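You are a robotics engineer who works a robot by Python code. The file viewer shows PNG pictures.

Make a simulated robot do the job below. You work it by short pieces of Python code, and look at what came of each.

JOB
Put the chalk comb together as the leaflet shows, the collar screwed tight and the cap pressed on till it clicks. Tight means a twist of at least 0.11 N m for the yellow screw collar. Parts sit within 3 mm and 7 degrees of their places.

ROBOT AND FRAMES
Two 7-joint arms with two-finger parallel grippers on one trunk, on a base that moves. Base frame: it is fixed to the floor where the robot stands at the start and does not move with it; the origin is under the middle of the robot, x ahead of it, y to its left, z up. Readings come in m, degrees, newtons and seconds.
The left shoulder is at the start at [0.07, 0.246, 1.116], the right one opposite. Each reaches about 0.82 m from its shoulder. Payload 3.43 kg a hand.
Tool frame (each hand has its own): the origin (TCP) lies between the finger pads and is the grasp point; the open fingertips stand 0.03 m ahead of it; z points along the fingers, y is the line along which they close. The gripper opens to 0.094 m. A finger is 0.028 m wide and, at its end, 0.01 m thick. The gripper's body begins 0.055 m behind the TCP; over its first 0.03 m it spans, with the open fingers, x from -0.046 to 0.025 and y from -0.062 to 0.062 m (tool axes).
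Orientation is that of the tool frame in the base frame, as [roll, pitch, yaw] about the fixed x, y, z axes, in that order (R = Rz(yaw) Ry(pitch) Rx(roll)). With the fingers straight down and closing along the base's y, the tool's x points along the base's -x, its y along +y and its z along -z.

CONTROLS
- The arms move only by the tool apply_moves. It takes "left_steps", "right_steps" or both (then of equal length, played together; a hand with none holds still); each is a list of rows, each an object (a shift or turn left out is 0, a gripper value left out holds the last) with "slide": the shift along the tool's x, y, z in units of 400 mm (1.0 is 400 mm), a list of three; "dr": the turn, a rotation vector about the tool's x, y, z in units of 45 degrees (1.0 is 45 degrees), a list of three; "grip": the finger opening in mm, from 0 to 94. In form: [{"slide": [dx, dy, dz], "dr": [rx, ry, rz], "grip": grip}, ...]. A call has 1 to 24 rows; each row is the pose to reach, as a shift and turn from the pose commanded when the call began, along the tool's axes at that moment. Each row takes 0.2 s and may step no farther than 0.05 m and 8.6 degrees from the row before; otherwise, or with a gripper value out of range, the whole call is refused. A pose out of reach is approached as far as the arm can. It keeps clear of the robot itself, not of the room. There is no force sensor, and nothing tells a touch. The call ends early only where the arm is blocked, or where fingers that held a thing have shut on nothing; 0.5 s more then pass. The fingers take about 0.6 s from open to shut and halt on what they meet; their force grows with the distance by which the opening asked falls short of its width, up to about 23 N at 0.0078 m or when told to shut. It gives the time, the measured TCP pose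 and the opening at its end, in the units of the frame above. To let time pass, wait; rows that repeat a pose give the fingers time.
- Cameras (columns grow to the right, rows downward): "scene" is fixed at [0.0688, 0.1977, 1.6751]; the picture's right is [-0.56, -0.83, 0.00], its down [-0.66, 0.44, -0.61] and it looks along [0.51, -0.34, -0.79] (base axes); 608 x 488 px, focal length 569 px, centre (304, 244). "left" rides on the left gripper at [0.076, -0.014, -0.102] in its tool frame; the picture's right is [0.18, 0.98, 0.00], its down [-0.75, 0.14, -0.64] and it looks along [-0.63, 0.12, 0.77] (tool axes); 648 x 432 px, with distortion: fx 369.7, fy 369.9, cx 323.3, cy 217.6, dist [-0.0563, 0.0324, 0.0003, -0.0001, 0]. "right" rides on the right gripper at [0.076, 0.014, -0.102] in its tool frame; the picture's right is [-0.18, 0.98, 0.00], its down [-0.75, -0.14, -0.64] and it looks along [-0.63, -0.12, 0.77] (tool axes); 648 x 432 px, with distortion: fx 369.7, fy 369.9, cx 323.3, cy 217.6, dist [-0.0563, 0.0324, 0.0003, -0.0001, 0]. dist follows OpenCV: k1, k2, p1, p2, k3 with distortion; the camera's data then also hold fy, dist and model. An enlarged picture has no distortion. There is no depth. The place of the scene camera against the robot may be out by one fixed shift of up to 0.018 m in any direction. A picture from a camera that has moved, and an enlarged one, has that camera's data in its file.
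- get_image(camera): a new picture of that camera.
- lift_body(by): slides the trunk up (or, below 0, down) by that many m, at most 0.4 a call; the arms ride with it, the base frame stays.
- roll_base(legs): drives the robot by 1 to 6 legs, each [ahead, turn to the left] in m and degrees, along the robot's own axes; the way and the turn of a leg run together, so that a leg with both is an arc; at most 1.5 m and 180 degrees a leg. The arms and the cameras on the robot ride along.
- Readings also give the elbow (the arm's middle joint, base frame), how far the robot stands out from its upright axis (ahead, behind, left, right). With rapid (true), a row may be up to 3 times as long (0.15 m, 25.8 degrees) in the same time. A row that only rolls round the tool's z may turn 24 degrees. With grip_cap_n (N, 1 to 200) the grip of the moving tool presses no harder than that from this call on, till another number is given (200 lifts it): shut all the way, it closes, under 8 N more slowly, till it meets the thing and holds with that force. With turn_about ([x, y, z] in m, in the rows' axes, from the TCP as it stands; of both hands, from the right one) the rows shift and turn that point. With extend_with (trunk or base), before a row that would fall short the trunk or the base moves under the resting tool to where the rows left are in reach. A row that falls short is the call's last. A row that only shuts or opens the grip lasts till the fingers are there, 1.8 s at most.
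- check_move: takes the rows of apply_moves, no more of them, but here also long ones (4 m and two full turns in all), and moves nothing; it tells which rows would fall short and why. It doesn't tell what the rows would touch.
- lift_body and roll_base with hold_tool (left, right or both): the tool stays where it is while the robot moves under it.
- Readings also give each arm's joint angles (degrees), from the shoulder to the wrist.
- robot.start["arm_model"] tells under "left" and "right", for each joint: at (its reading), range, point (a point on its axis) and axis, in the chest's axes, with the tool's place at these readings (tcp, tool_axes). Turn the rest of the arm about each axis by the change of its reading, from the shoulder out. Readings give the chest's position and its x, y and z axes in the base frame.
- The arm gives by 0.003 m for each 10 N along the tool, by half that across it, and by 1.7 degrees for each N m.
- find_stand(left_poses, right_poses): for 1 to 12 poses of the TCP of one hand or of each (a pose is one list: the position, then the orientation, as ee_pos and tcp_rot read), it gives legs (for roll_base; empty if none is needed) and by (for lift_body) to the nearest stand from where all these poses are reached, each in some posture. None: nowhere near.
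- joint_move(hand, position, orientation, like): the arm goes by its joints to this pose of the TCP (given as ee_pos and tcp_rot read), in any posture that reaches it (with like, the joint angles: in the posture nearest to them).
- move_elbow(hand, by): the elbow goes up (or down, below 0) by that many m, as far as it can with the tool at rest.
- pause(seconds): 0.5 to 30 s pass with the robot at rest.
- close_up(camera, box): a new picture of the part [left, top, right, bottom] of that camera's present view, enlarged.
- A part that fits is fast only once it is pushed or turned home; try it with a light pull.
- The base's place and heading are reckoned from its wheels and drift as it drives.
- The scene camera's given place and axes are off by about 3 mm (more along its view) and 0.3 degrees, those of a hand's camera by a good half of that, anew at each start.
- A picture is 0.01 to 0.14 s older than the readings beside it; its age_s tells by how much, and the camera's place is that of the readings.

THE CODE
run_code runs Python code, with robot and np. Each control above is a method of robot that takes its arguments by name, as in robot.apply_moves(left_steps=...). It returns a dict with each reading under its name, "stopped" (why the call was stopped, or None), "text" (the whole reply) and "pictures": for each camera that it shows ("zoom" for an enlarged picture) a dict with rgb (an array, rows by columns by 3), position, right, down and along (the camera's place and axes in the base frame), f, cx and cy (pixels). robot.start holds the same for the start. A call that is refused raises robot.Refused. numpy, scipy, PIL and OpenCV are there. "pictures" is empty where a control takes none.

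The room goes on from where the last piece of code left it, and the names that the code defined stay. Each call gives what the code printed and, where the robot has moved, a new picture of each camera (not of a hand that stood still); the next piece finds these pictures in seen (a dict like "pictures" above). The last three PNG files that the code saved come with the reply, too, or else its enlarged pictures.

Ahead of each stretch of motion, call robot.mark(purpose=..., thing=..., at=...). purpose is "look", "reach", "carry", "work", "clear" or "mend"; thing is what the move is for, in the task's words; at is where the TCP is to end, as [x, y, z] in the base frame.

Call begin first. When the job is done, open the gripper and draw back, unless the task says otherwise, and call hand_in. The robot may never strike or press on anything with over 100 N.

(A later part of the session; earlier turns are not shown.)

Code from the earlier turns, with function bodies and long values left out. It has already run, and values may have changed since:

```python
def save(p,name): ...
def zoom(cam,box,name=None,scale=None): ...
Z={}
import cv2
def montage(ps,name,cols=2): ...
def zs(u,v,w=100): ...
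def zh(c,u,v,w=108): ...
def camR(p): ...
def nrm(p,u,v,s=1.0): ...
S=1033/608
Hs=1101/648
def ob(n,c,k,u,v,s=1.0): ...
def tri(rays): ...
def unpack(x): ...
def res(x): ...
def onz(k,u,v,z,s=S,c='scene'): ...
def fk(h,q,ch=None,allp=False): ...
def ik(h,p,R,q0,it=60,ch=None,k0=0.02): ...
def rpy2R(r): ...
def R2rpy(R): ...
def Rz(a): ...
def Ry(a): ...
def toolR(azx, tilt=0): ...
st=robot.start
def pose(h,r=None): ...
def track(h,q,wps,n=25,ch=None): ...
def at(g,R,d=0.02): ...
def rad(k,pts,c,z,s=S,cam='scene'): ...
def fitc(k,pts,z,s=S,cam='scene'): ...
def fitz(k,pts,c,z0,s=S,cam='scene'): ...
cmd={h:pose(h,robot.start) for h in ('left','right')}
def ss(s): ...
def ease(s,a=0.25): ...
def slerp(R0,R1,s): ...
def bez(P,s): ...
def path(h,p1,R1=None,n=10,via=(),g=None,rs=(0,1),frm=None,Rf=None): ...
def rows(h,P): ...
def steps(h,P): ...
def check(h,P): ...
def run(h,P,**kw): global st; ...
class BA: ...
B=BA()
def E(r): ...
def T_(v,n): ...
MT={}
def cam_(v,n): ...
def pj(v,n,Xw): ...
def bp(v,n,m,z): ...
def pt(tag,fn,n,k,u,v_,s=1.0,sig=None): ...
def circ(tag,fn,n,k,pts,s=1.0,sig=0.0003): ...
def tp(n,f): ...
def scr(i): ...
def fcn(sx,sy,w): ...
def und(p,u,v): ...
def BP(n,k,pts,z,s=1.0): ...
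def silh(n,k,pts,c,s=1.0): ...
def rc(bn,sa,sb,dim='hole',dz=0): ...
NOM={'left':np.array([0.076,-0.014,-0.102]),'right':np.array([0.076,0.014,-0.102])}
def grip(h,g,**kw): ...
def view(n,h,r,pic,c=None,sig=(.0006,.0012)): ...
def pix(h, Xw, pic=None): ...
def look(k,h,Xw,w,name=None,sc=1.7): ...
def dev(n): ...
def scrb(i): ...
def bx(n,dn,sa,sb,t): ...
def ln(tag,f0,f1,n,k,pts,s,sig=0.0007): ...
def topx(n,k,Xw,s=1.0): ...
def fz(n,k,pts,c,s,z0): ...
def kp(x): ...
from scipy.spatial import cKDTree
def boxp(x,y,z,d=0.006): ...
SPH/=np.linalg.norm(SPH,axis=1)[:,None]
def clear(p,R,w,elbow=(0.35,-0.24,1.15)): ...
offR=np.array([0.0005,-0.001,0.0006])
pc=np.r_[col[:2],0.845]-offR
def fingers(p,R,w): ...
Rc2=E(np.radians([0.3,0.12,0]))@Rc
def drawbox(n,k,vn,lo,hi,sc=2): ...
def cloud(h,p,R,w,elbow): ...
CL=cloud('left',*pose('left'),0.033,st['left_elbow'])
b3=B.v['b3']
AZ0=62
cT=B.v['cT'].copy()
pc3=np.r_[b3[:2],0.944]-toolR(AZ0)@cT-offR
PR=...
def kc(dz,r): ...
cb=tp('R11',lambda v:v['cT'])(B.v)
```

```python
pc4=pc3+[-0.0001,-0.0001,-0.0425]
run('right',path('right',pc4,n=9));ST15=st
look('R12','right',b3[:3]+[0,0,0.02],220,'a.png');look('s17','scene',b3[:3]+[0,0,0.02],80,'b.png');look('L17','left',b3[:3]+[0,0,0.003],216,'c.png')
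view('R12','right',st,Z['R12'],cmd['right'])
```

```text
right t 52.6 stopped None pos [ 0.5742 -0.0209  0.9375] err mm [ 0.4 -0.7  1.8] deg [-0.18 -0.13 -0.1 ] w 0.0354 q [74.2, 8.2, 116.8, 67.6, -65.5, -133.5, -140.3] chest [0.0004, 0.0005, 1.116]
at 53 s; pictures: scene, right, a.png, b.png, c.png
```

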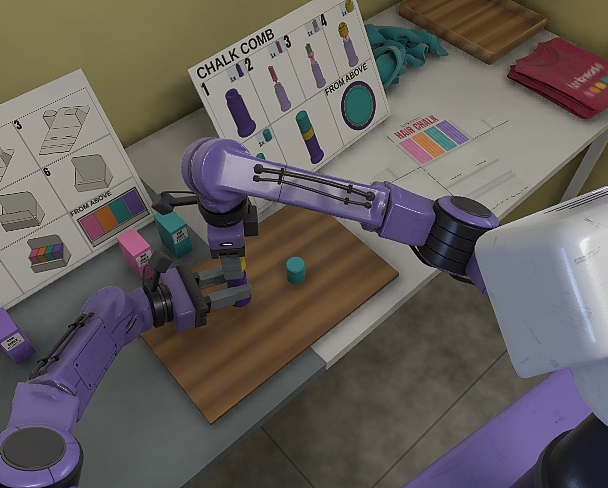

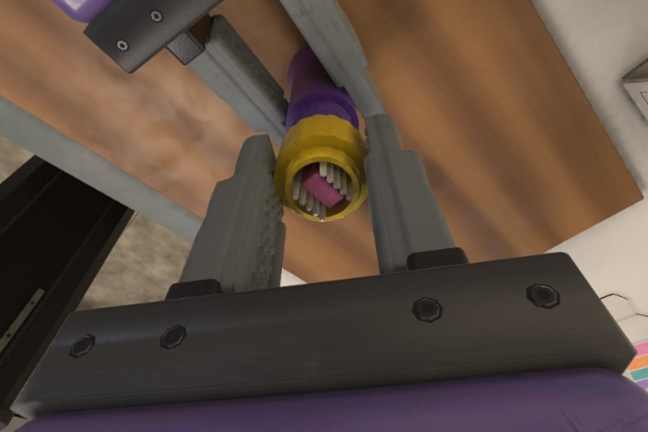

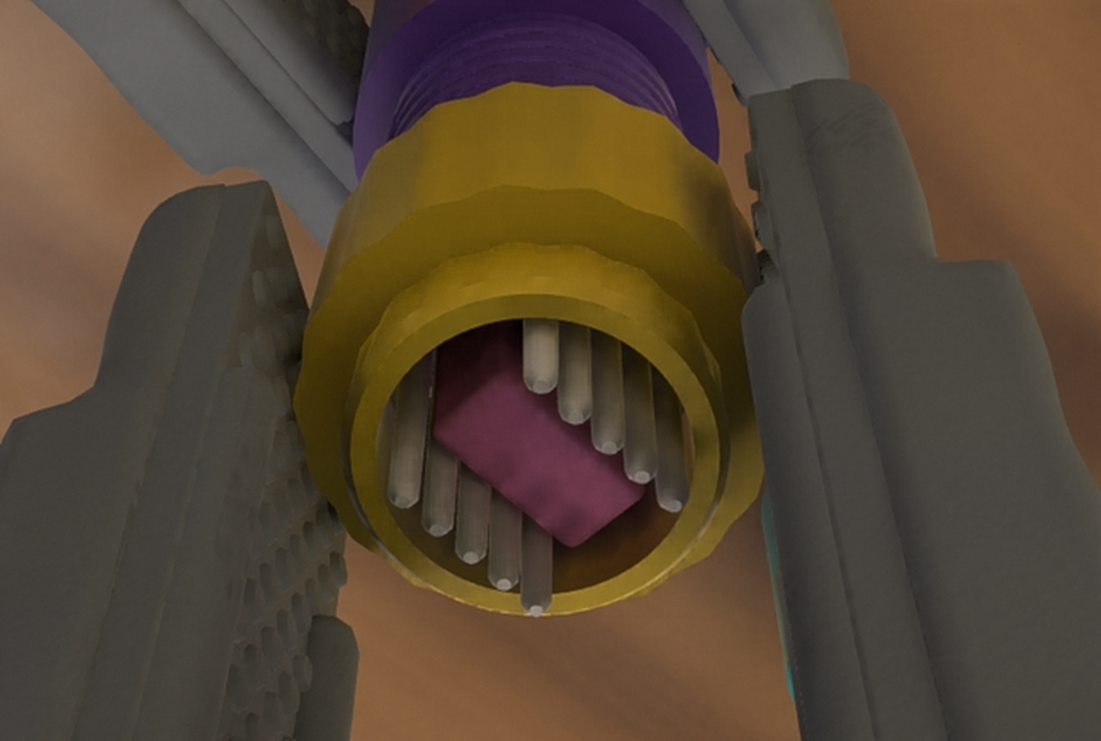

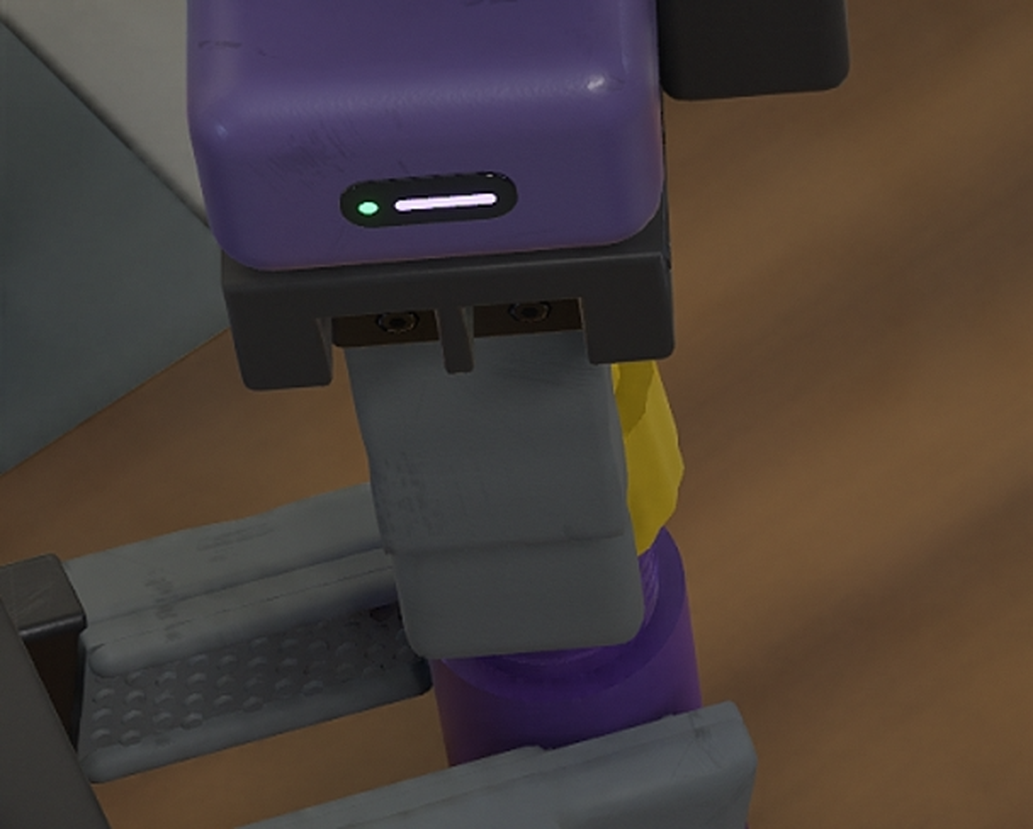

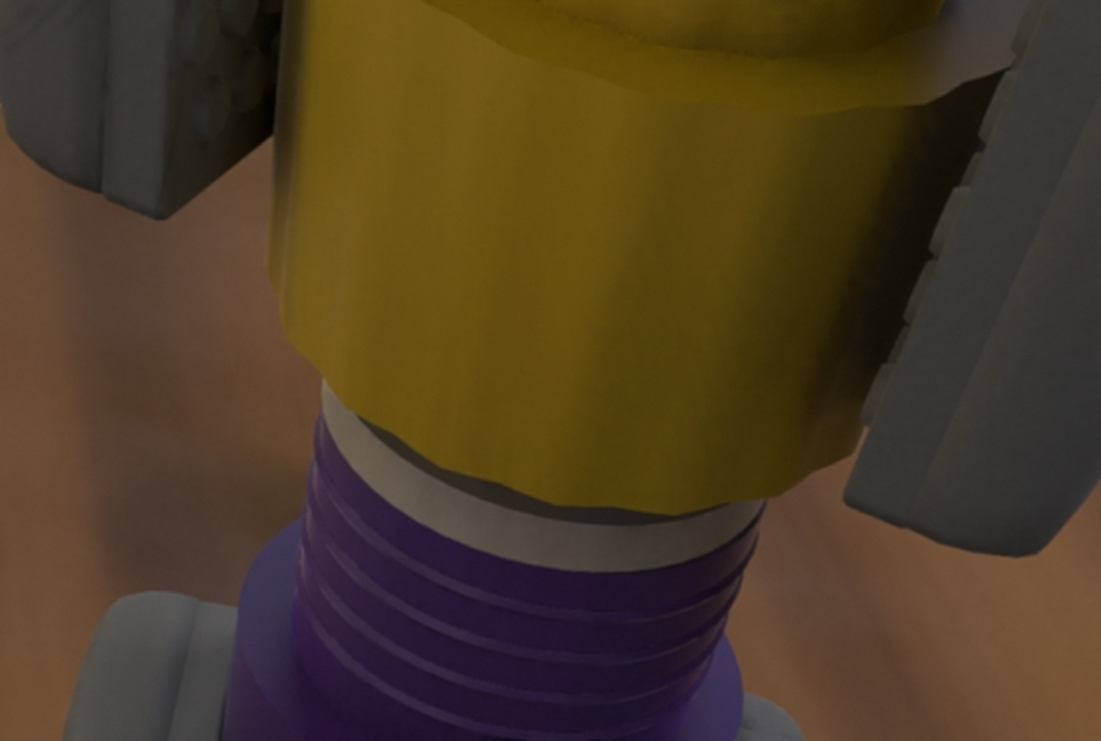

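```python
def circ3(tag,fn,n,k,pts,s,sig):
    m=np.array([nrm(Z[k],a,b,s) for a,b in pts])
    def f(v):
        c,ax,r=fn(v);o,R=cam_(v,n);d=np.c_[m,np.ones(len(m))]@R.T;P=o+d*(((c-o)@ax)/(d@ax))[:,None];return (np.linalg.norm(P-c,axis=1)-r)/sig
    B.f.append((tag+':'+n,f))
def ring(nm,vn,h,r):
    def g(v):
        p,R=T_(v,vn);x=v[nm];ax=np.array([x[3],x[4],-1]);ax/=np.linalg.norm(ax);return p+R@(x[:3]+ax*h),R@ax,r
    return g
D={'R10':[[(383,482),(749,488),(562,337),(570,633)],[(530,24),(622,28),(441,51),(705,60),(370,104),(773,119)],[(521,177),(629,180),(421,205),(727,217)]],
   'R11':[[(397,586),(685,590),(540,471),(545,704)],[(513,225),(587,228),(443,246),(652,254),(387,287),(705,299)],[(507,345),(592,347),(428,368),(669,376)]],
   'R12':[[(375,444),(693,450),(535,318),(540,592)],[(511,82),(591,85),(433,105),(663,114),(372,151),(721,164)],[(499,184),(592,187),(412,209),(676,219)]]}
for vn,(a,b,c) in D.items():
    nm='cq'+vn;B.add(nm,[-.001,0,.0345,0,0],[.003,.001,.003,.05,.02])
    circ3(nm,ring(nm,vn,.0278,.0113),vn,vn,a,Hs,.0001);circ3(nm,ring(nm,vn,0,.0183),vn,vn,b,Hs,.0001);circ3(nm,ring(nm,vn,.021,.0183),vn,vn,c,Hs,.0001)
    B.solve([nm],[nm]);print(vn,B.v[nm][:3]*1e3,np.degrees(B.v[nm][3:]),B.sd[nm])
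nm='cqR12'
circ3(nm,ring(nm,'R12',0,.0183),'L7','L17',[(285,336),(346,408),(441,467),(557,504),(674,515),(778,496)],Hs,.0002)
circ3(nm,ring(nm,'R12',.021,.0183),'L7','L17',[(522,55),(657,97),(797,115),(919,104)],Hs,.0004)
circ(nm,lambda v:(*v['b3'][:2],v['b3'][2]-.016,.017),'R12','R12',[(353,140),(720,140),(400,28),(680,35)],Hs,.0002)
B.add('kt',[*B.v['kb'][:2],B.v['kb'][2]+.04,b3[3]],[.0004,.0004,.0002,.03]);B.add('td',[.0066,.0066])
for sg,a in [((-1,1),(540,385)),((1,1),(673,505)),((1,-1),(536,611)),((-1,-1),(402,501))]: pt(nm,rc('kt',*sg,'td'),'R12','R12',*a,Hs)
B.solve([nm,'R12','kt'],[nm,'cmd:R12']);print(B.v[nm][:3]*1e3,np.degrees(B.v[nm][3:]),dev('R12'))
c,ax,_=ring(nm,'R12',0,0)(B.v);print((c-b3[:3])*1e3,np.degrees(ax[:2]),(B.v['kt'][:3]-b3[:3])*1e3,np.degrees(B.v['kt'][3]-b3[3]))
print(np.linalg.norm(BP('L7','L17',[(600,572),(420,520),(340,450)],b3[2],Hs)[:,:2]-b3[:2],axis=1))
```

```text
cost 1.6 n 19 worst [(0.8, 'cqR10:R10'), (0.7, 'cqR10:R10'), (0.7, 'cqR10:R10')]
R10 [-1.37   -0.2517 34.9596] [-0.0215  0.0944] [0.0001 0.0001 0.0003 0.0032 0.0045]
cost 0.5 n 19 worst [(0.5, 'cqR11:R11'), (0.3, 'cqR11:R11'), (0.2, 'cqR11:R11')]
R11 [-1.3857 -0.0936 34.9966] [-0.026   0.0795] [0.0001 0.0001 0.0003 0.0032 0.0043]
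cost 4.1 n 19 worst [(0.9, 'cqR12:R12'), (0.9, 'cqR12:R12'), (0.6, 'cqR12:R12')]
R12 [-2.8998 -0.1917 34.346 ] [ 5.7731 -0.1191] [0.0001 0.0001 0.0003 0.0034 0.0044]
cost 27.0 n 57 worst [(3.8, 'cqR12:R12'), (3.8, 'cqR12:R12'), (2.1, 'cqR12:R12'), (2.1, 'cmd:R12'), (1.1, 'cqR12:L7'), (1.0, 'cqR12:R12')]
[-2.6703 -0.1505 33.8295] [ 5.8553 -0.0332] (array([ 0.7846, -0.8998,  1.8787]), array([-0.0433, -0.1663, -0.1095]))
[-0.4003 -1.275   7.8109] [2.55   5.1967] [ 0.9592  1.0408 40.0964] -0.1973532281341945
[0.0135 0.0137 0.0138]
at 53 s; pictures: none, as the robot has not moved
```

```python
x=B.v['cqR12'];axT=np.array([x[3],0,-1]);axT/=np.linalg.norm(axT);cB=np.array([-0.0028,-0.0001,0.0341]);piv=cB+axT*0.0147
p,R=cmd['right'];pw_=p+R@piv
Rl=E(np.radians([0.1,0.12,0]))@toolR(AZ0,np.degrees(np.arctan(x[3])));print(Rl@axT)
pl=pw_+[-0.0003,-0.0003,0.001]-Rl@piv
robot.mark(purpose='mend',thing='yellow screw collar, set level',at=[float(a) for a in pl])
run('right',path('right',pl,Rl,n=5,g=0),grip_cap_n=22);ST16=st
look('R13','right',b3[:3]+[0,0,0.02],220,'a.png');look('s18','scene',b3[:3]+[0,0,0.02],80);look('L18','left',b3[:3]+[0,0,0.003],216,'c.png')
view('R13','right',st,Z['R13'],cmd['right'])
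```

```text
[ 0.0021 -0.0017  1.    ]
right t 54.0 stopped None pos [ 0.573  -0.0229  0.9372] err mm [ 0.4 -0.6  0.5] deg [ 0.   -0.06 -0.19] w 0.0354 q [71.1, 12.0, 119.6, 73.8, -69.6, -127.6, -143.3] chest [0.0006, 0.0005, 1.1161]
at 54 s; pictures: scene, right, a.png, c.png
```

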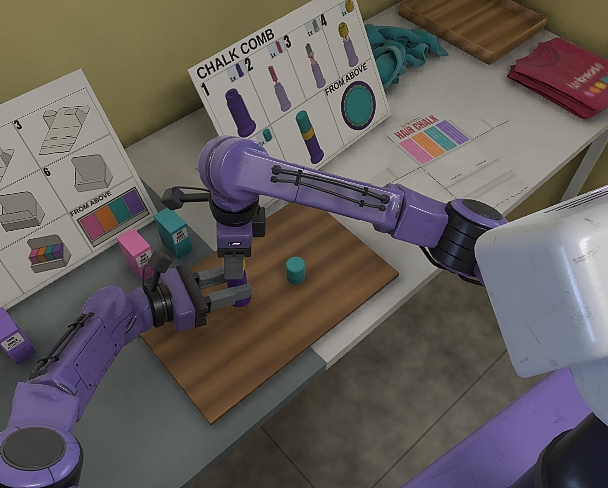

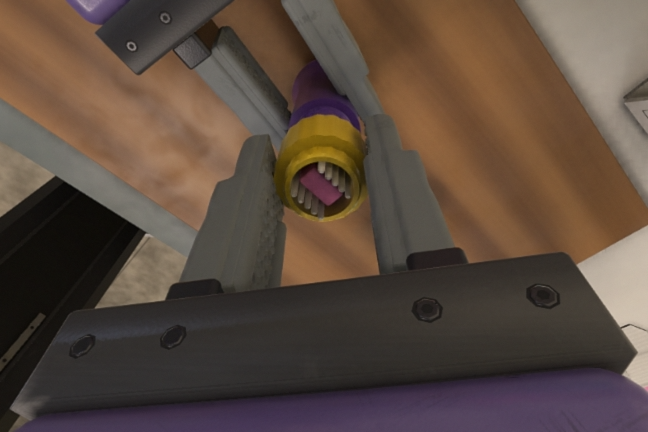

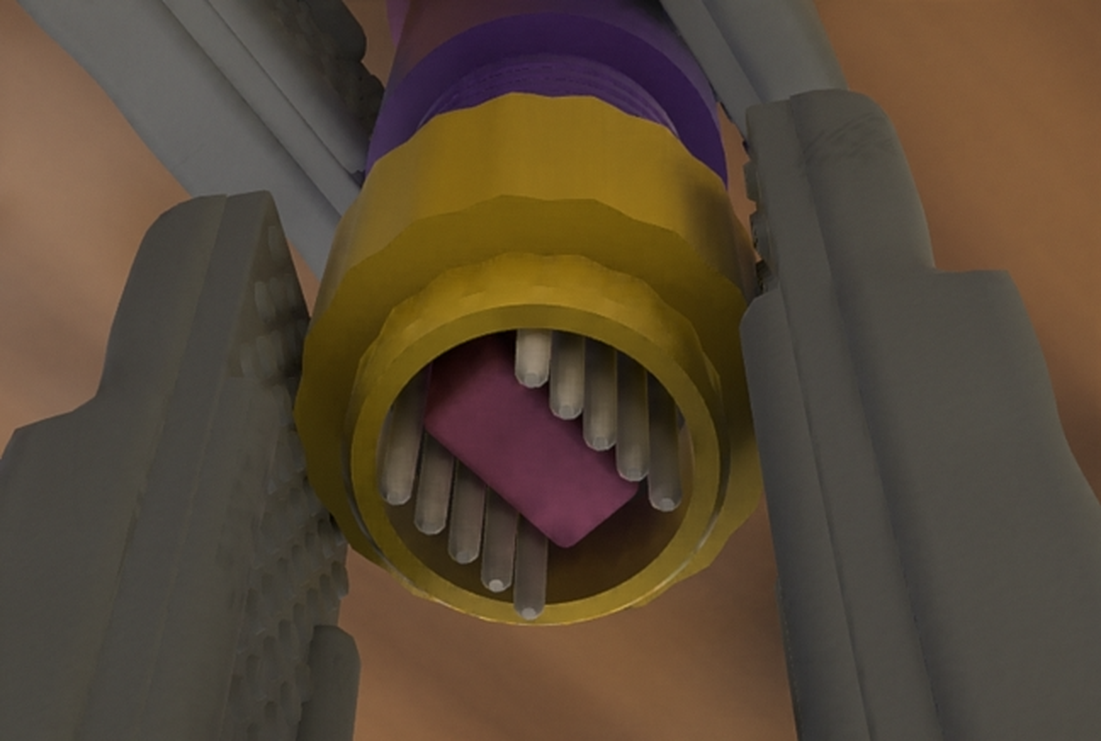

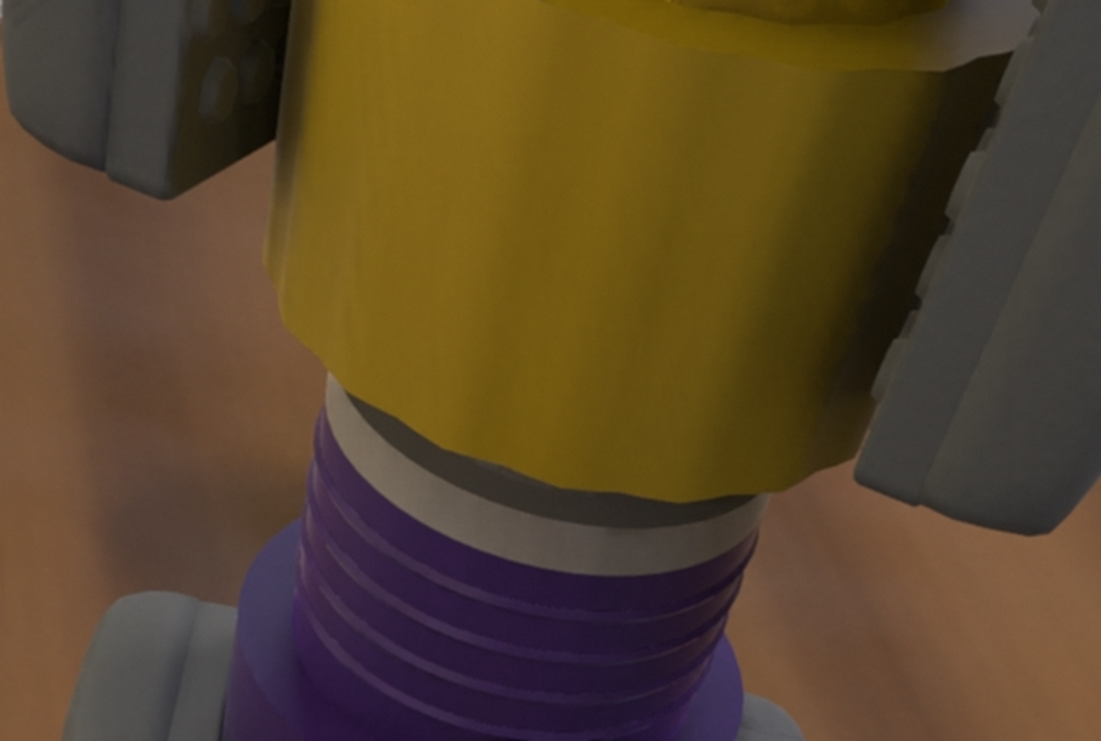

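```python
nm='cqR13';vn='R13';B.add(nm,[-.0028,0,.0341,.1,0],[.003,.001,.003,.05,.02])
circ3(nm,ring(nm,vn,.0278,.0113),vn,vn,[(376,455),(693,460),(535,329),(540,602)],Hs,.0001)
circ3(nm,ring(nm,vn,0,.0183),vn,vn,[(513,92),(592,96),(436,114),(662,125),(373,161),(720,175)],Hs,.0001)
circ3(nm,ring(nm,vn,.021,.0183),vn,vn,[(501,195),(594,198),(414,220),(677,230)],Hs,.0001)
circ3(nm,ring(nm,vn,0,.0183),'L7','L18',[(281,321),(343,390),(440,450),(557,488),(677,502),(782,490)],Hs,.0002)
circ(nm,lambda v:(*v['b3'][:2],v['b3'][2]-.016,.017),vn,vn,[(367,165),(724,170),(545,13)],Hs,.0002)
B.add('kt2',[*B.v['kb'][:2],B.v['kb'][2]+.04,b3[3]],[.002,.002,.0002,.03])
for sg,a in [((-1,1),(532,379)),((1,1),(665,504)),((1,-1),(529,613)),((-1,-1),(396,497))]: pt(nm,rc('kt2',*sg,'td'),vn,vn,*a,Hs)
B.solve([nm,vn,'kt2'],[nm,'cmd:'+vn]);print(B.v[nm][:3]*1e3,np.degrees(B.v[nm][3:]),dev(vn))
c,ax,_=ring(nm,vn,0,0)(B.v);print((c-b3[:3])*1e3,np.degrees(ax[:2]),(B.v['kt2'][:3]-b3[:3])*1e3,np.degrees(B.v['kt2'][3]-b3[3]))
print(np.linalg.norm(BP('L7','L18',[(604,576),(424,522),(343,450)],b3[2],Hs)[:,:2]-b3[:2],axis=1))
```

```text
cost 7.7 n 52 worst [(1.5, 'cqR13:L7'), (1.2, 'cqR13:R13'), (0.9, 'cqR13:R13'), (0.9, 'cmd:R13'), (0.8, 'cqR13:R13'), (0.6, 'cqR13:R13')]
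[-2.9255 -0.2625 34.3166] [5.7613 0.128 ] (array([ 0.9893, -0.901 ,  1.187 ]), array([ 0.0254, -0.1176, -0.1437]))
[-0.0547 -0.3451  7.5471] [ 0.0705 -0.2676] [ 0.144   0.0603 40.1138] -0.08310775531829431
[0.0138 0.0137 0.0137]
at 54 s; pictures: none, as the robot has not moved
```

```python
robot.mark(purpose='carry',thing='yellow screw collar',at=[float(pl[0]),float(pl[1]),0.918])
q0=pl+[0,0.00025,0]
run('right',[(q0-[0,0,d/1e3],Rl,None) for d in (1,2.5,4,5.5,7,8.5,10,11.5,13,14.5,15.5)]);ST17=st
look('R14','right',b3[:3]+[0,0,0.01],220,'a.png');look('L19','left',b3[:3]+[0,0,-0.003],216,'c.png')
view('R14','right',st,Z['R14'])
```

```text
right t 56.3 stopped None pos [ 0.5725 -0.0224  0.9249] err mm [-0.1 -0.3  3.7] deg [ 0.   -0.06 -0.19] w 0.0354 q [68.9, 11.6, 120.4, 73.7, -72.4, -126.7, -144.6] chest [0.0003, -0.0003, 1.1167]
at 56 s; pictures: scene, right, a.png, c.png
```

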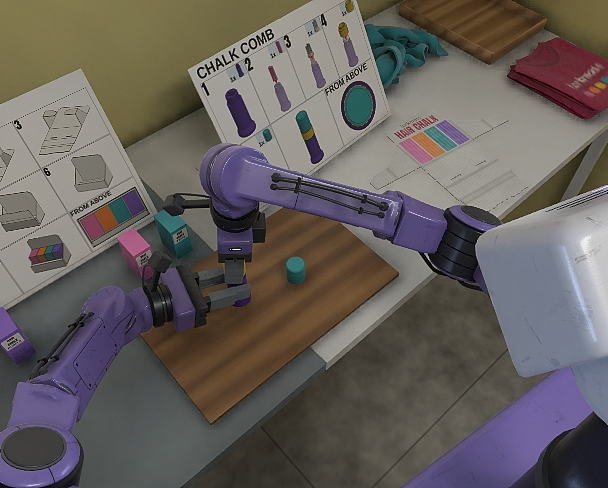

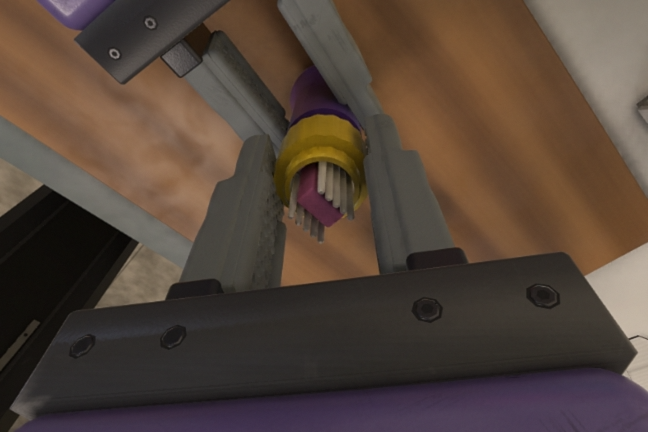

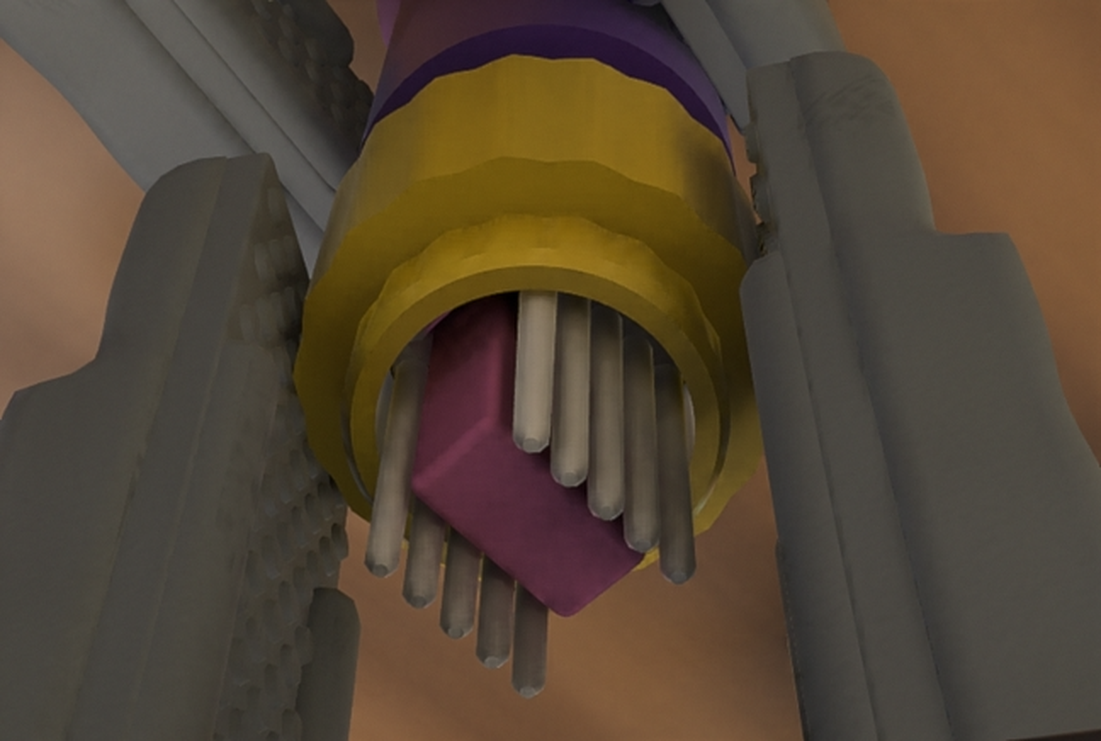

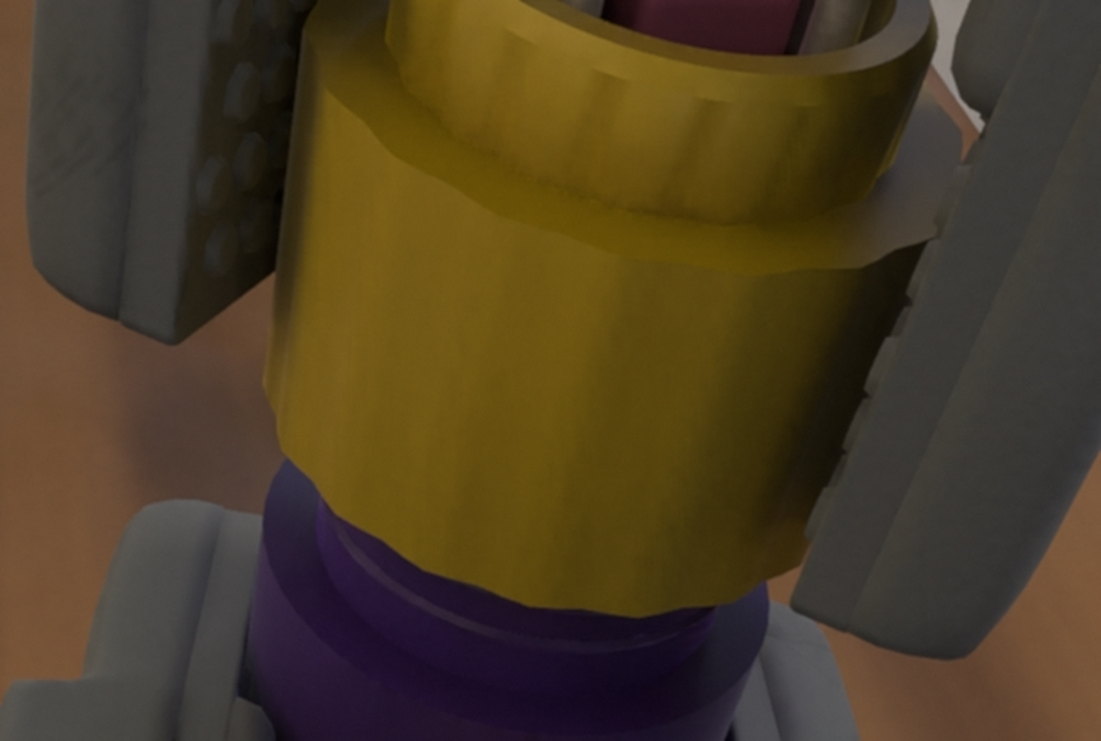

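```python
nm='cqR14';vn='R14';B.add(nm,[-.0028,0,.0341,.1,0],[.003,.001,.003,.05,.02])
circ3(nm,ring(nm,vn,.0278,.0113),vn,vn,[(376,417),(693,422),(535,291)],Hs,.0001)
circ3(nm,ring(nm,vn,0,.0183),vn,vn,[(513,54),(592,58),(436,76),(662,87),(373,123),(720,137)],Hs,.0001)
circ3(nm,ring(nm,vn,.021,.0183),vn,vn,[(501,157),(594,160),(414,182),(677,192)],Hs,.0001)
circ3(nm,ring(nm,vn,0,.0183),'L7','L19',[(279,447),(336,515),(424,570),(529,605),(639,618),(737,603)],Hs,.0002)
circ3(nm,ring(nm,vn,.0278,.0113),'L7','L19',[(780,56),(620,22),(880,25)],Hs,.0002)
circ(nm,lambda v:(*v['b3'][:2],v['b3'][2]-.016,.017),vn,vn,[(545,24),(430,60),(670,68)],Hs,.0002)
B.add('kt3',[*B.v['kb'][:2],B.v['kb'][2]+.04,b3[3]],[.002,.002,.0002,.03])
for sg,a in [((-1,1),(531,445)),((1,1),(678,577)),((1,-1),(527,691)),((-1,-1),(380,569))]: pt(nm,rc('kt3',*sg,'td'),vn,vn,*a,Hs)
B.solve([nm,vn,'kt3'],[nm,'cmd:'+vn]);print(B.v[nm][:3]*1e3,np.degrees(B.v[nm][3:]),dev(vn))
c,ax,_=ring(nm,vn,0,0)(B.v);print((c-b3[:3])*1e3,np.degrees(ax[:2]),(B.v['kt3'][:3]-b3[:3])*1e3,np.degrees(B.v['kt3'][3]-b3[3]))
# height of the inner step, from the earlier view down into the collar
o,R=cam_(B.v,'R11');c0,ax0,_=ring('cqR11','R11',0,0)(B.v)
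for u,v in [(560,629),(517,628),(473,616),(437,591),(605,618),(640,595)]:
    d=R@np.r_[nrm(Z['R11'],u,v,Hs),1];ts=np.linspace(.12,.19,1400);P=o+ts[:,None]*d;h=(P-c0)@ax0;r=np.linalg.norm(P-c0-h[:,None]*ax0,axis=1);i0=r.argmin()
    print([round(h[i0+np.abs(r[i0:]-rr).argmin()]*1e3,1) for rr in (.0113,.012)],end=' ')
```

```text
cost 5.8 n 48 worst [(1.5, 'cqR14:L7'), (0.9, 'cqR14:R14'), (0.9, 'cqR14:R14'), (0.8, 'cqR14:R14'), (0.6, 'cqR14:R14'), (0.6, 'cqR14:L7')]
[-2.7365 -0.2449 33.9027] [5.7871 0.1653] (array([ 0.9519, -0.8241,  3.1714]), array([-0.0369, -0.1161, -0.1666]))
[-0.0084  0.0641 -5.5381] [ 0.1168 -0.2004] [ 0.3464  0.3174 40.1664] -0.22425300491235062
[np.float64(17.7), np.float64(16.8)] [np.float64(17.6), np.float64(16.7)] [np.float64(17.9), np.float64(16.8)] [np.float64(17.9), np.float64(16.5)] [np.float64(17.9), np.float64(16.9)] [np.float64(17.9), np.float64(16.6)]
at 56 s; pictures: none, as the robot has not moved
```

```python
cB=np.array([-0.0028,-0.0002,0.0340])
def screw(ang,dz,n=None,cB_=None):
    p,R=cmd['right'];c_=cB if cB_ is None else cB_;c=p+R@c_;n=n or int(np.ceil(abs(ang)/8.4));P=[]
    for i in range(1,n+1):
        Ri=Rz(-ang*i/n)@R;P.append((c+[0,0,dz*i/n]-Ri@c_,Ri,None))
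    return P
def tcp(k):
    p,R=pose('right');return (p+Z[k]['position']-R@NOM['right'])/2
P=screw(100,-0.0004)
robot.mark(purpose='work',thing='yellow screw collar, screwed on clockwise',at=[float(a) for a in P[-1][0]])
run('right',P);ST18=st
look('R15','right',b3[:3]+[0,0,0.01],220,'a.png');look('L20','left',b3[:3]+[0,0,-0.003],216,'c.png');look('s20','scene',b3[:3]+[0,0,0.01],80,'b.png')
print((tcp('R15')-cmd['right'][0])*1e3,tcp('R15'))
```

```text
right t 59.2 stopped None pos [ 0.5718 -0.0219  0.9228] err mm [-0.1 -0.8  2. ] deg [-0.03 -0.27  0.13] w 0.0354 q [78.9, 11.4, 105.1, 72.0, -68.1, -122.8, -42.5] chest [0.0001, -0.0003, 1.1165]
[ 0.2618 -0.4429  2.0256] [ 0.5722 -0.0216  0.9228]
at 59 s; pictures: scene, right, a.png, c.png, b.png
```

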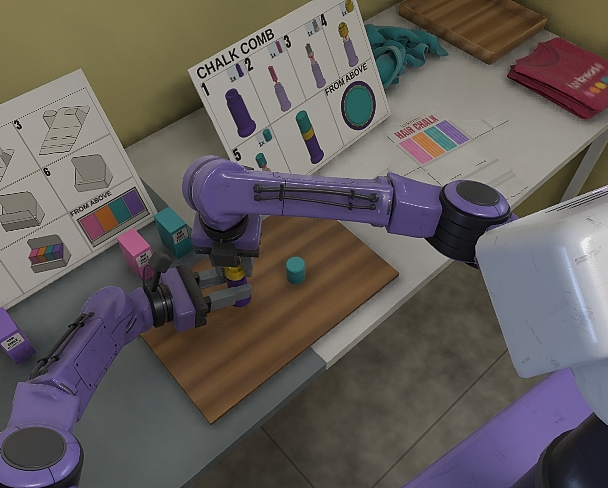

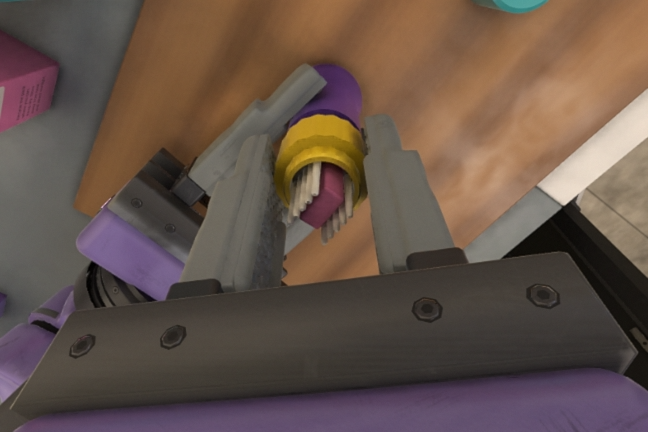

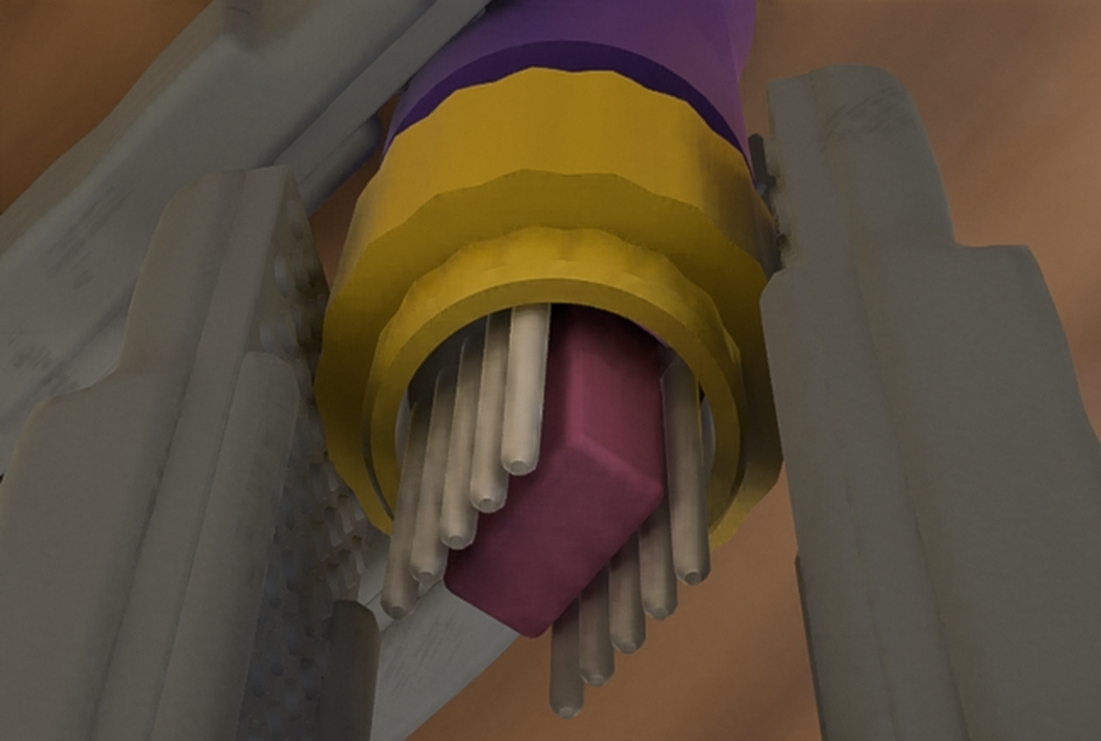

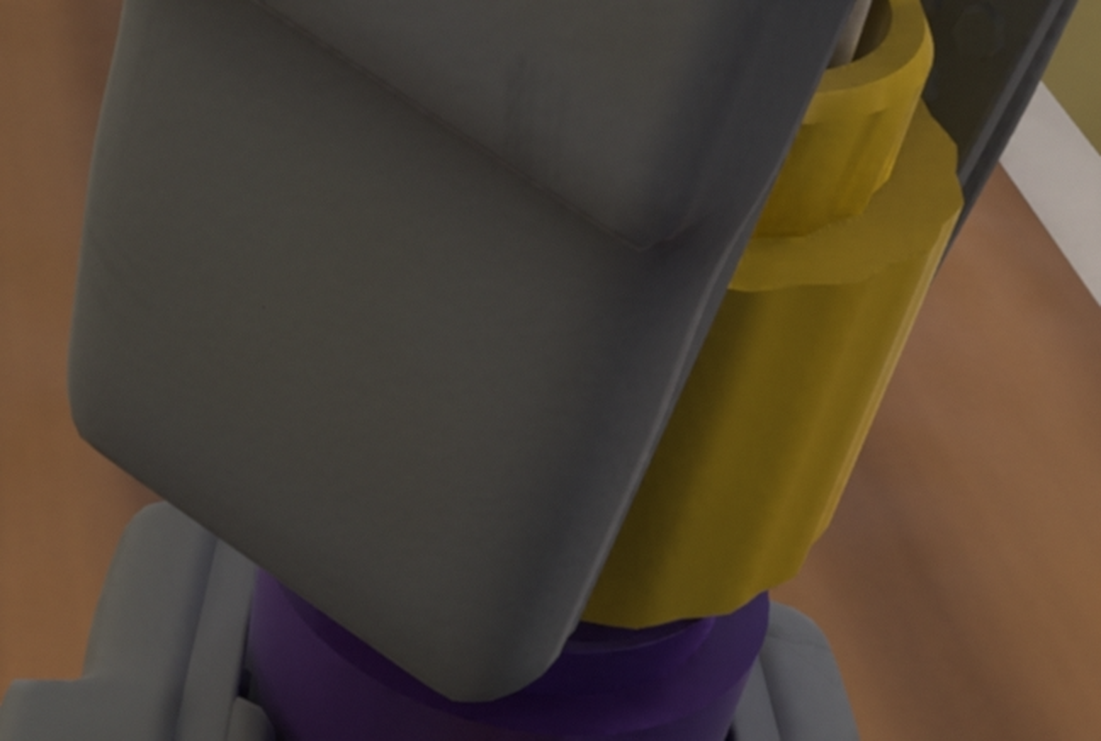

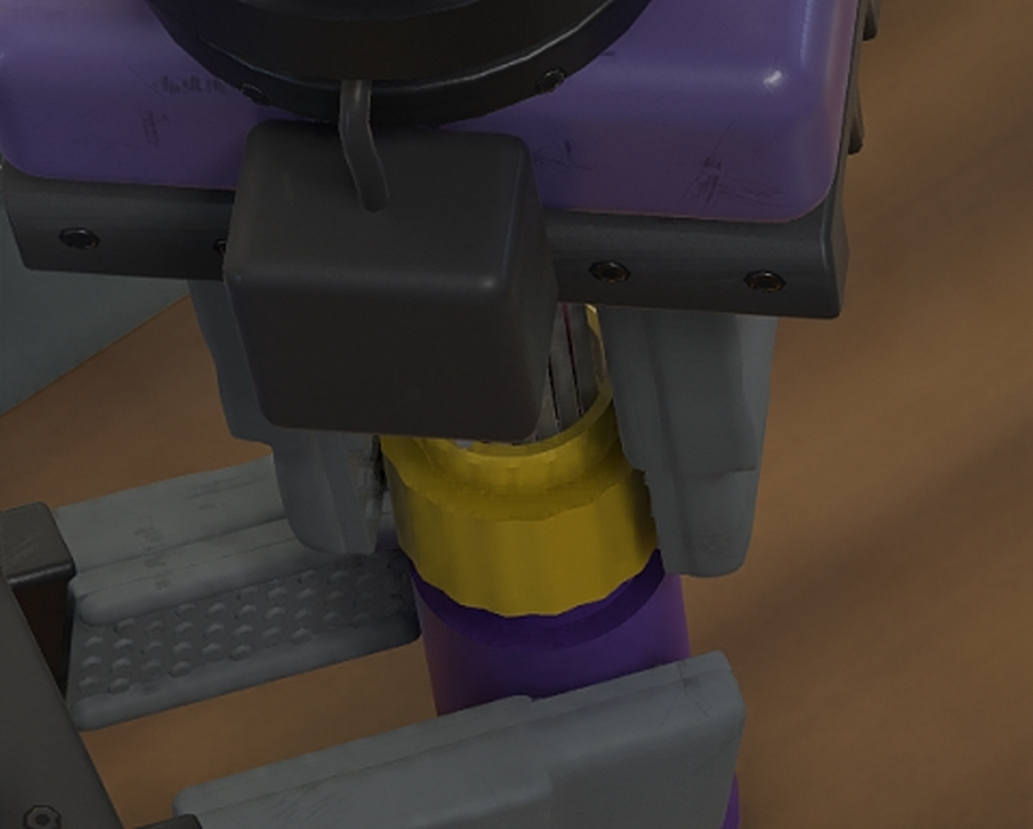

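```python
def ymask(a):
    a=cv2.GaussianBlur(a,(3,3),0).astype(float);return (a[...,1]-a[...,2])/(a[...,1]+a[...,2]+10)
def colh(k):
    # height of the collar's lower rim over the neck's top, from the left camera
    p=Z[k];y=ymask(p['rgb']);a=p['rgb'].astype(float);o,R=cam_(B.v,'L7');hs=[]
    for u in range(0,648,2):
        i=np.where(y[:-8,u]>0.3)[0]
        if len(i)<10: continue
        v=i[-1]
        if y[v+6,u]>-0.2: continue
        while y[v+1,u]>0.1: v+=1
        v=v+(y[v,u]-0.1)/(y[v,u]-y[v+1,u]);d=R@np.r_[nrm(p,u,v),1];w=o[:2]-b3[:2];A=d[:2]@d[:2];Bq=w@d[:2];D_=Bq*Bq-A*(w@w-0.0181**2)
        if D_>0.3*A*0.0181**2: hs.append(o[2]+d[2]*(-Bq-np.sqrt(D_))/A-b3[2])
    return (round(np.median(hs)*1e3,2),len(hs)) if hs else None
print(colh('L19'),colh('L20'))
cnt=20
def shots():
    global cnt;cnt+=1
    Z['R_%d'%cnt]=zoom('right',[215,100,435,247],'a.png',1.7);look('L%d'%cnt,'left',b3[:3]+[0,0,-0.003],216,'c.png');look('s%d'%cnt,'scene',b3[:3]+[0,0,0.01],80,'b.png')
    print(cnt,'tcp-cmd',(tcp('R_%d'%cnt)-cmd['right'][0])*1e3,'collar h',colh('L%d'%cnt),[l for l in st['text'].split('\n') if 'allow' in l],st['left_tcp_rot'],st['left_ee_pos'])
P=screw(200,-0.0017);check('right',P);print(min(clear(p,R,.036)[0] for p,R,g in P[::3]))
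run('right',P);shots()
```

```text
(np.float64(-5.62), 112) (np.float64(-6.29), 49)
max step (np.float64(0.0001298559950691603), np.float64(8.333333333333346))
right hand would fall short: row 22, 23, 24 (row 22: joint 3, 7 at its end (1 is at the shoulder); short by 0.002 m and 40.0 degrees; another posture of the arm reaches the last pose; with extend_with the robot looks for a place from which the rows are in reach)
(0.01, 'fing', 'fing')
right t 64.5 stopped None pos [ 0.5736 -0.0223  0.921 ] err mm [ 0.4 -0.5  1.9] deg [ 0.08 -0.25 -0.01] w 0.0354 q [98.2, 13.0, 75.8, 67.0, -43.3, -95.8, 138.2] chest [-0.0004, -0.0001, 1.1163]
21 tcp-cmd [ 0.9957 -0.0859  2.4965] collar h (np.float64(-8.04), 73) ["right joints allow a turn about the tool's z of: [70.0, -330.0]"] [-179.2, -77.9, -97.7] [0.5749, -0.0074, 0.8599]
at 65 s; pictures: scene, right, a.png, c.png, b.png
```

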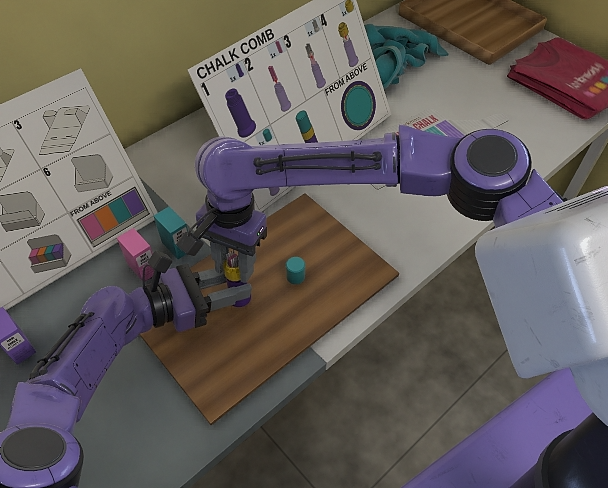

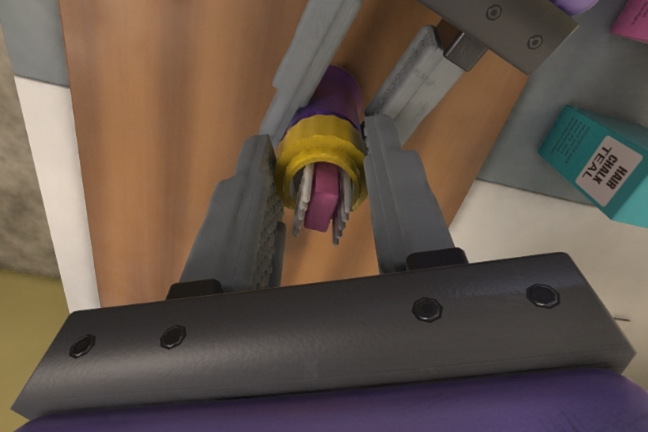

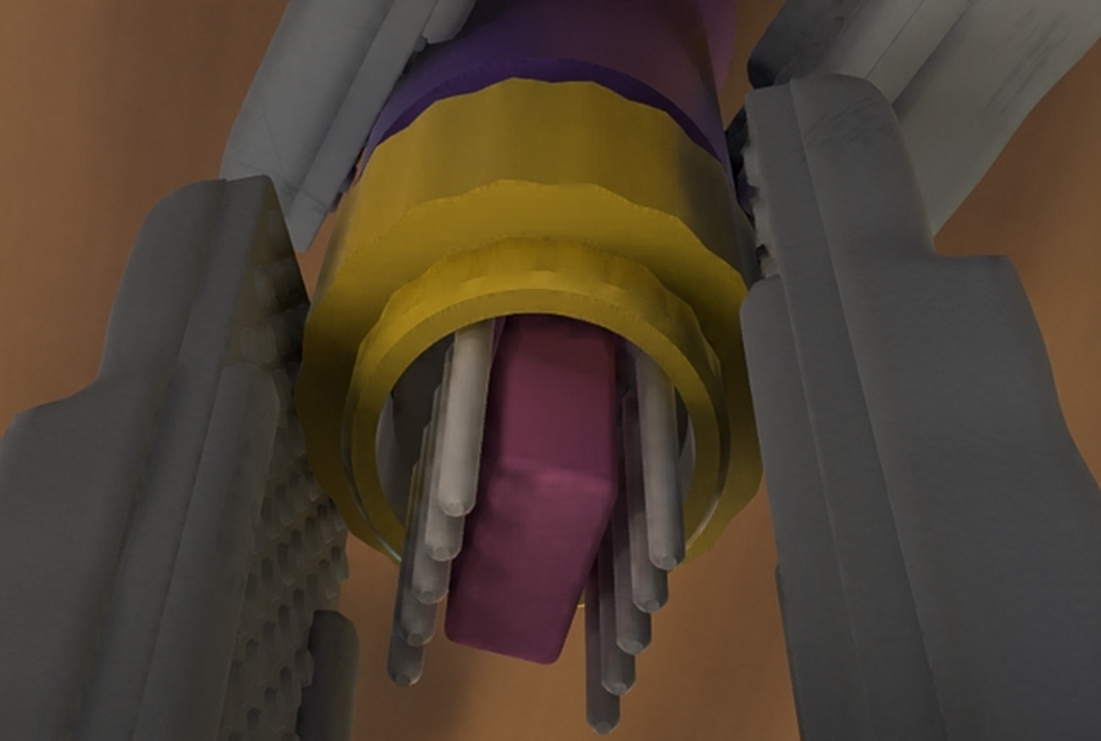

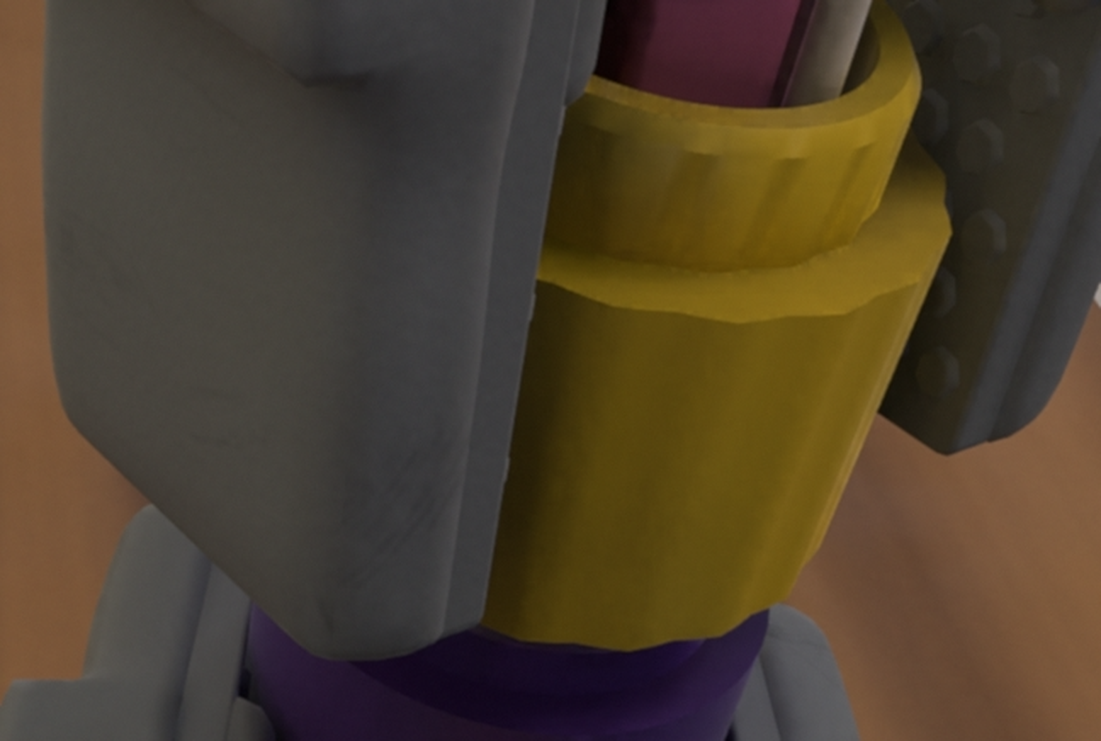

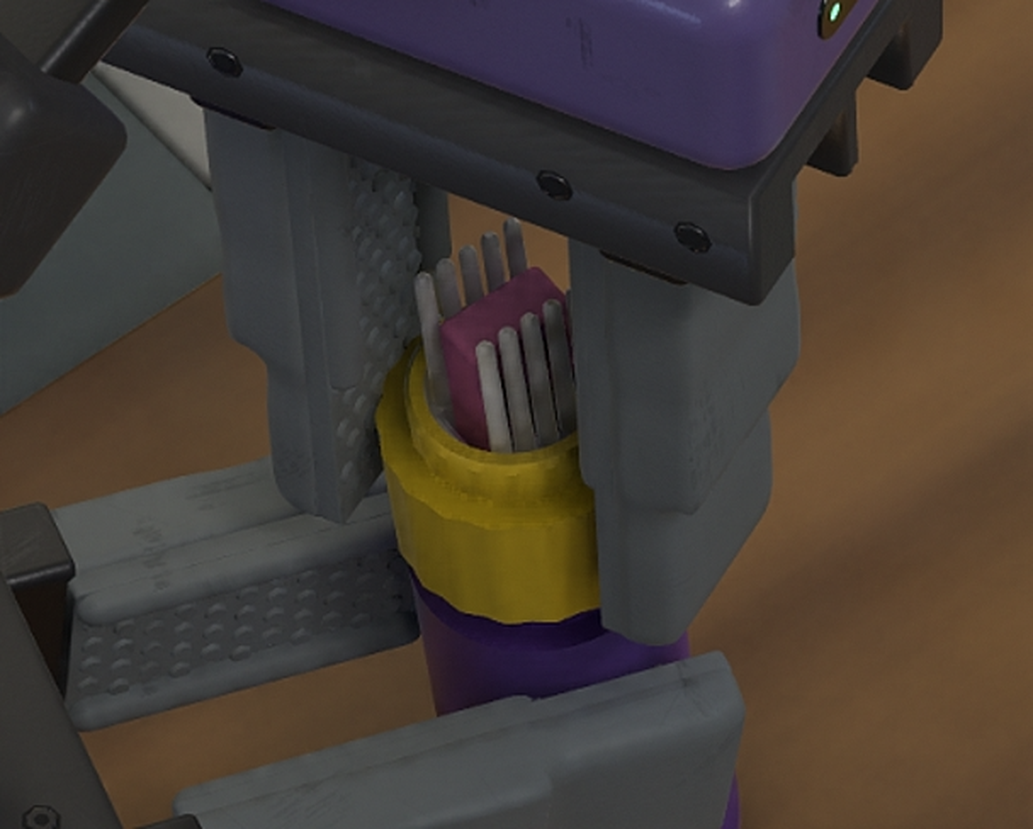

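```python
offS=np.array([0.0008,-0.0007,0.0008]);RC=E(np.radians([0.05,0.12,0]))
def ctr(h): return np.r_[b3[:2],b3[2]+h/1e3+0.0355]-offS
def roll(p0,p1,a0,a1,mx=23.5):
    n=int(np.ceil(abs(a1-a0)/mx/(1-0.12)));return [(p0+(p1-p0)*ease(i/n,.12),RC@toolR(a0+(a1-a0)*ease(i/n,.12)),None) for i in range(1,n+1)]
def bg(tag): 
    Z['bgL'+tag]=zoom('left',[490,30,630,123]);return Z['bgL'+tag]
bg('a')
robot.mark(purpose='work',thing='yellow screw collar, screwed on clockwise',at=[float(a) for a in ctr(-8)])
p,R=cmd['right'];run('right',[(p+[0,0,0.0015],R,None),(p+[0,0,0.0015],R,48)])
assert st['right_gripper_width']>0.045
bg('b')
p1=ctr(-8.04);p0=cmd['right'][0]
P=[((p0+p1)/2,RC@toolR(-234,2.9),None),(p1,RC@toolR(-226.5,0),None)]+roll(p1,p1,-226.5,76)
run('right',P);shots()
```

```text
right t 65.2 stopped None pos [ 0.5736 -0.0221  0.9209] err mm [ 0.4 -0.3  0.3] deg [-0.36  0.07 -0.16] w 0.0485 q [98.4, 12.6, 75.5, 66.4, -42.7, -96.3, 138.5] chest [-0.0001, -0.0001, 1.1163]
right t 69.1 stopped None pos [ 0.5732 -0.0233  0.924 ] err mm [ 0.3 -1.8  1.4] deg [-0.27 -0.17  0.1 ] w 0.0485 q [70.6, 7.6, 119.9, 68.3, -68.7, -135.1, -154.4] chest [-0.0001, -0.0001, 1.1163]
22 tcp-cmd [ 0.7199 -0.6727  1.4935] collar h (np.float64(-8.08), 107) ["right joints allow a turn about the tool's z of: [360.0, -20.0]"] [-179.6, -78.2, -97.1] [0.5753, -0.0073, 0.8599]
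at 69 s; pictures: scene, right, a.png, c.png, b.png
```

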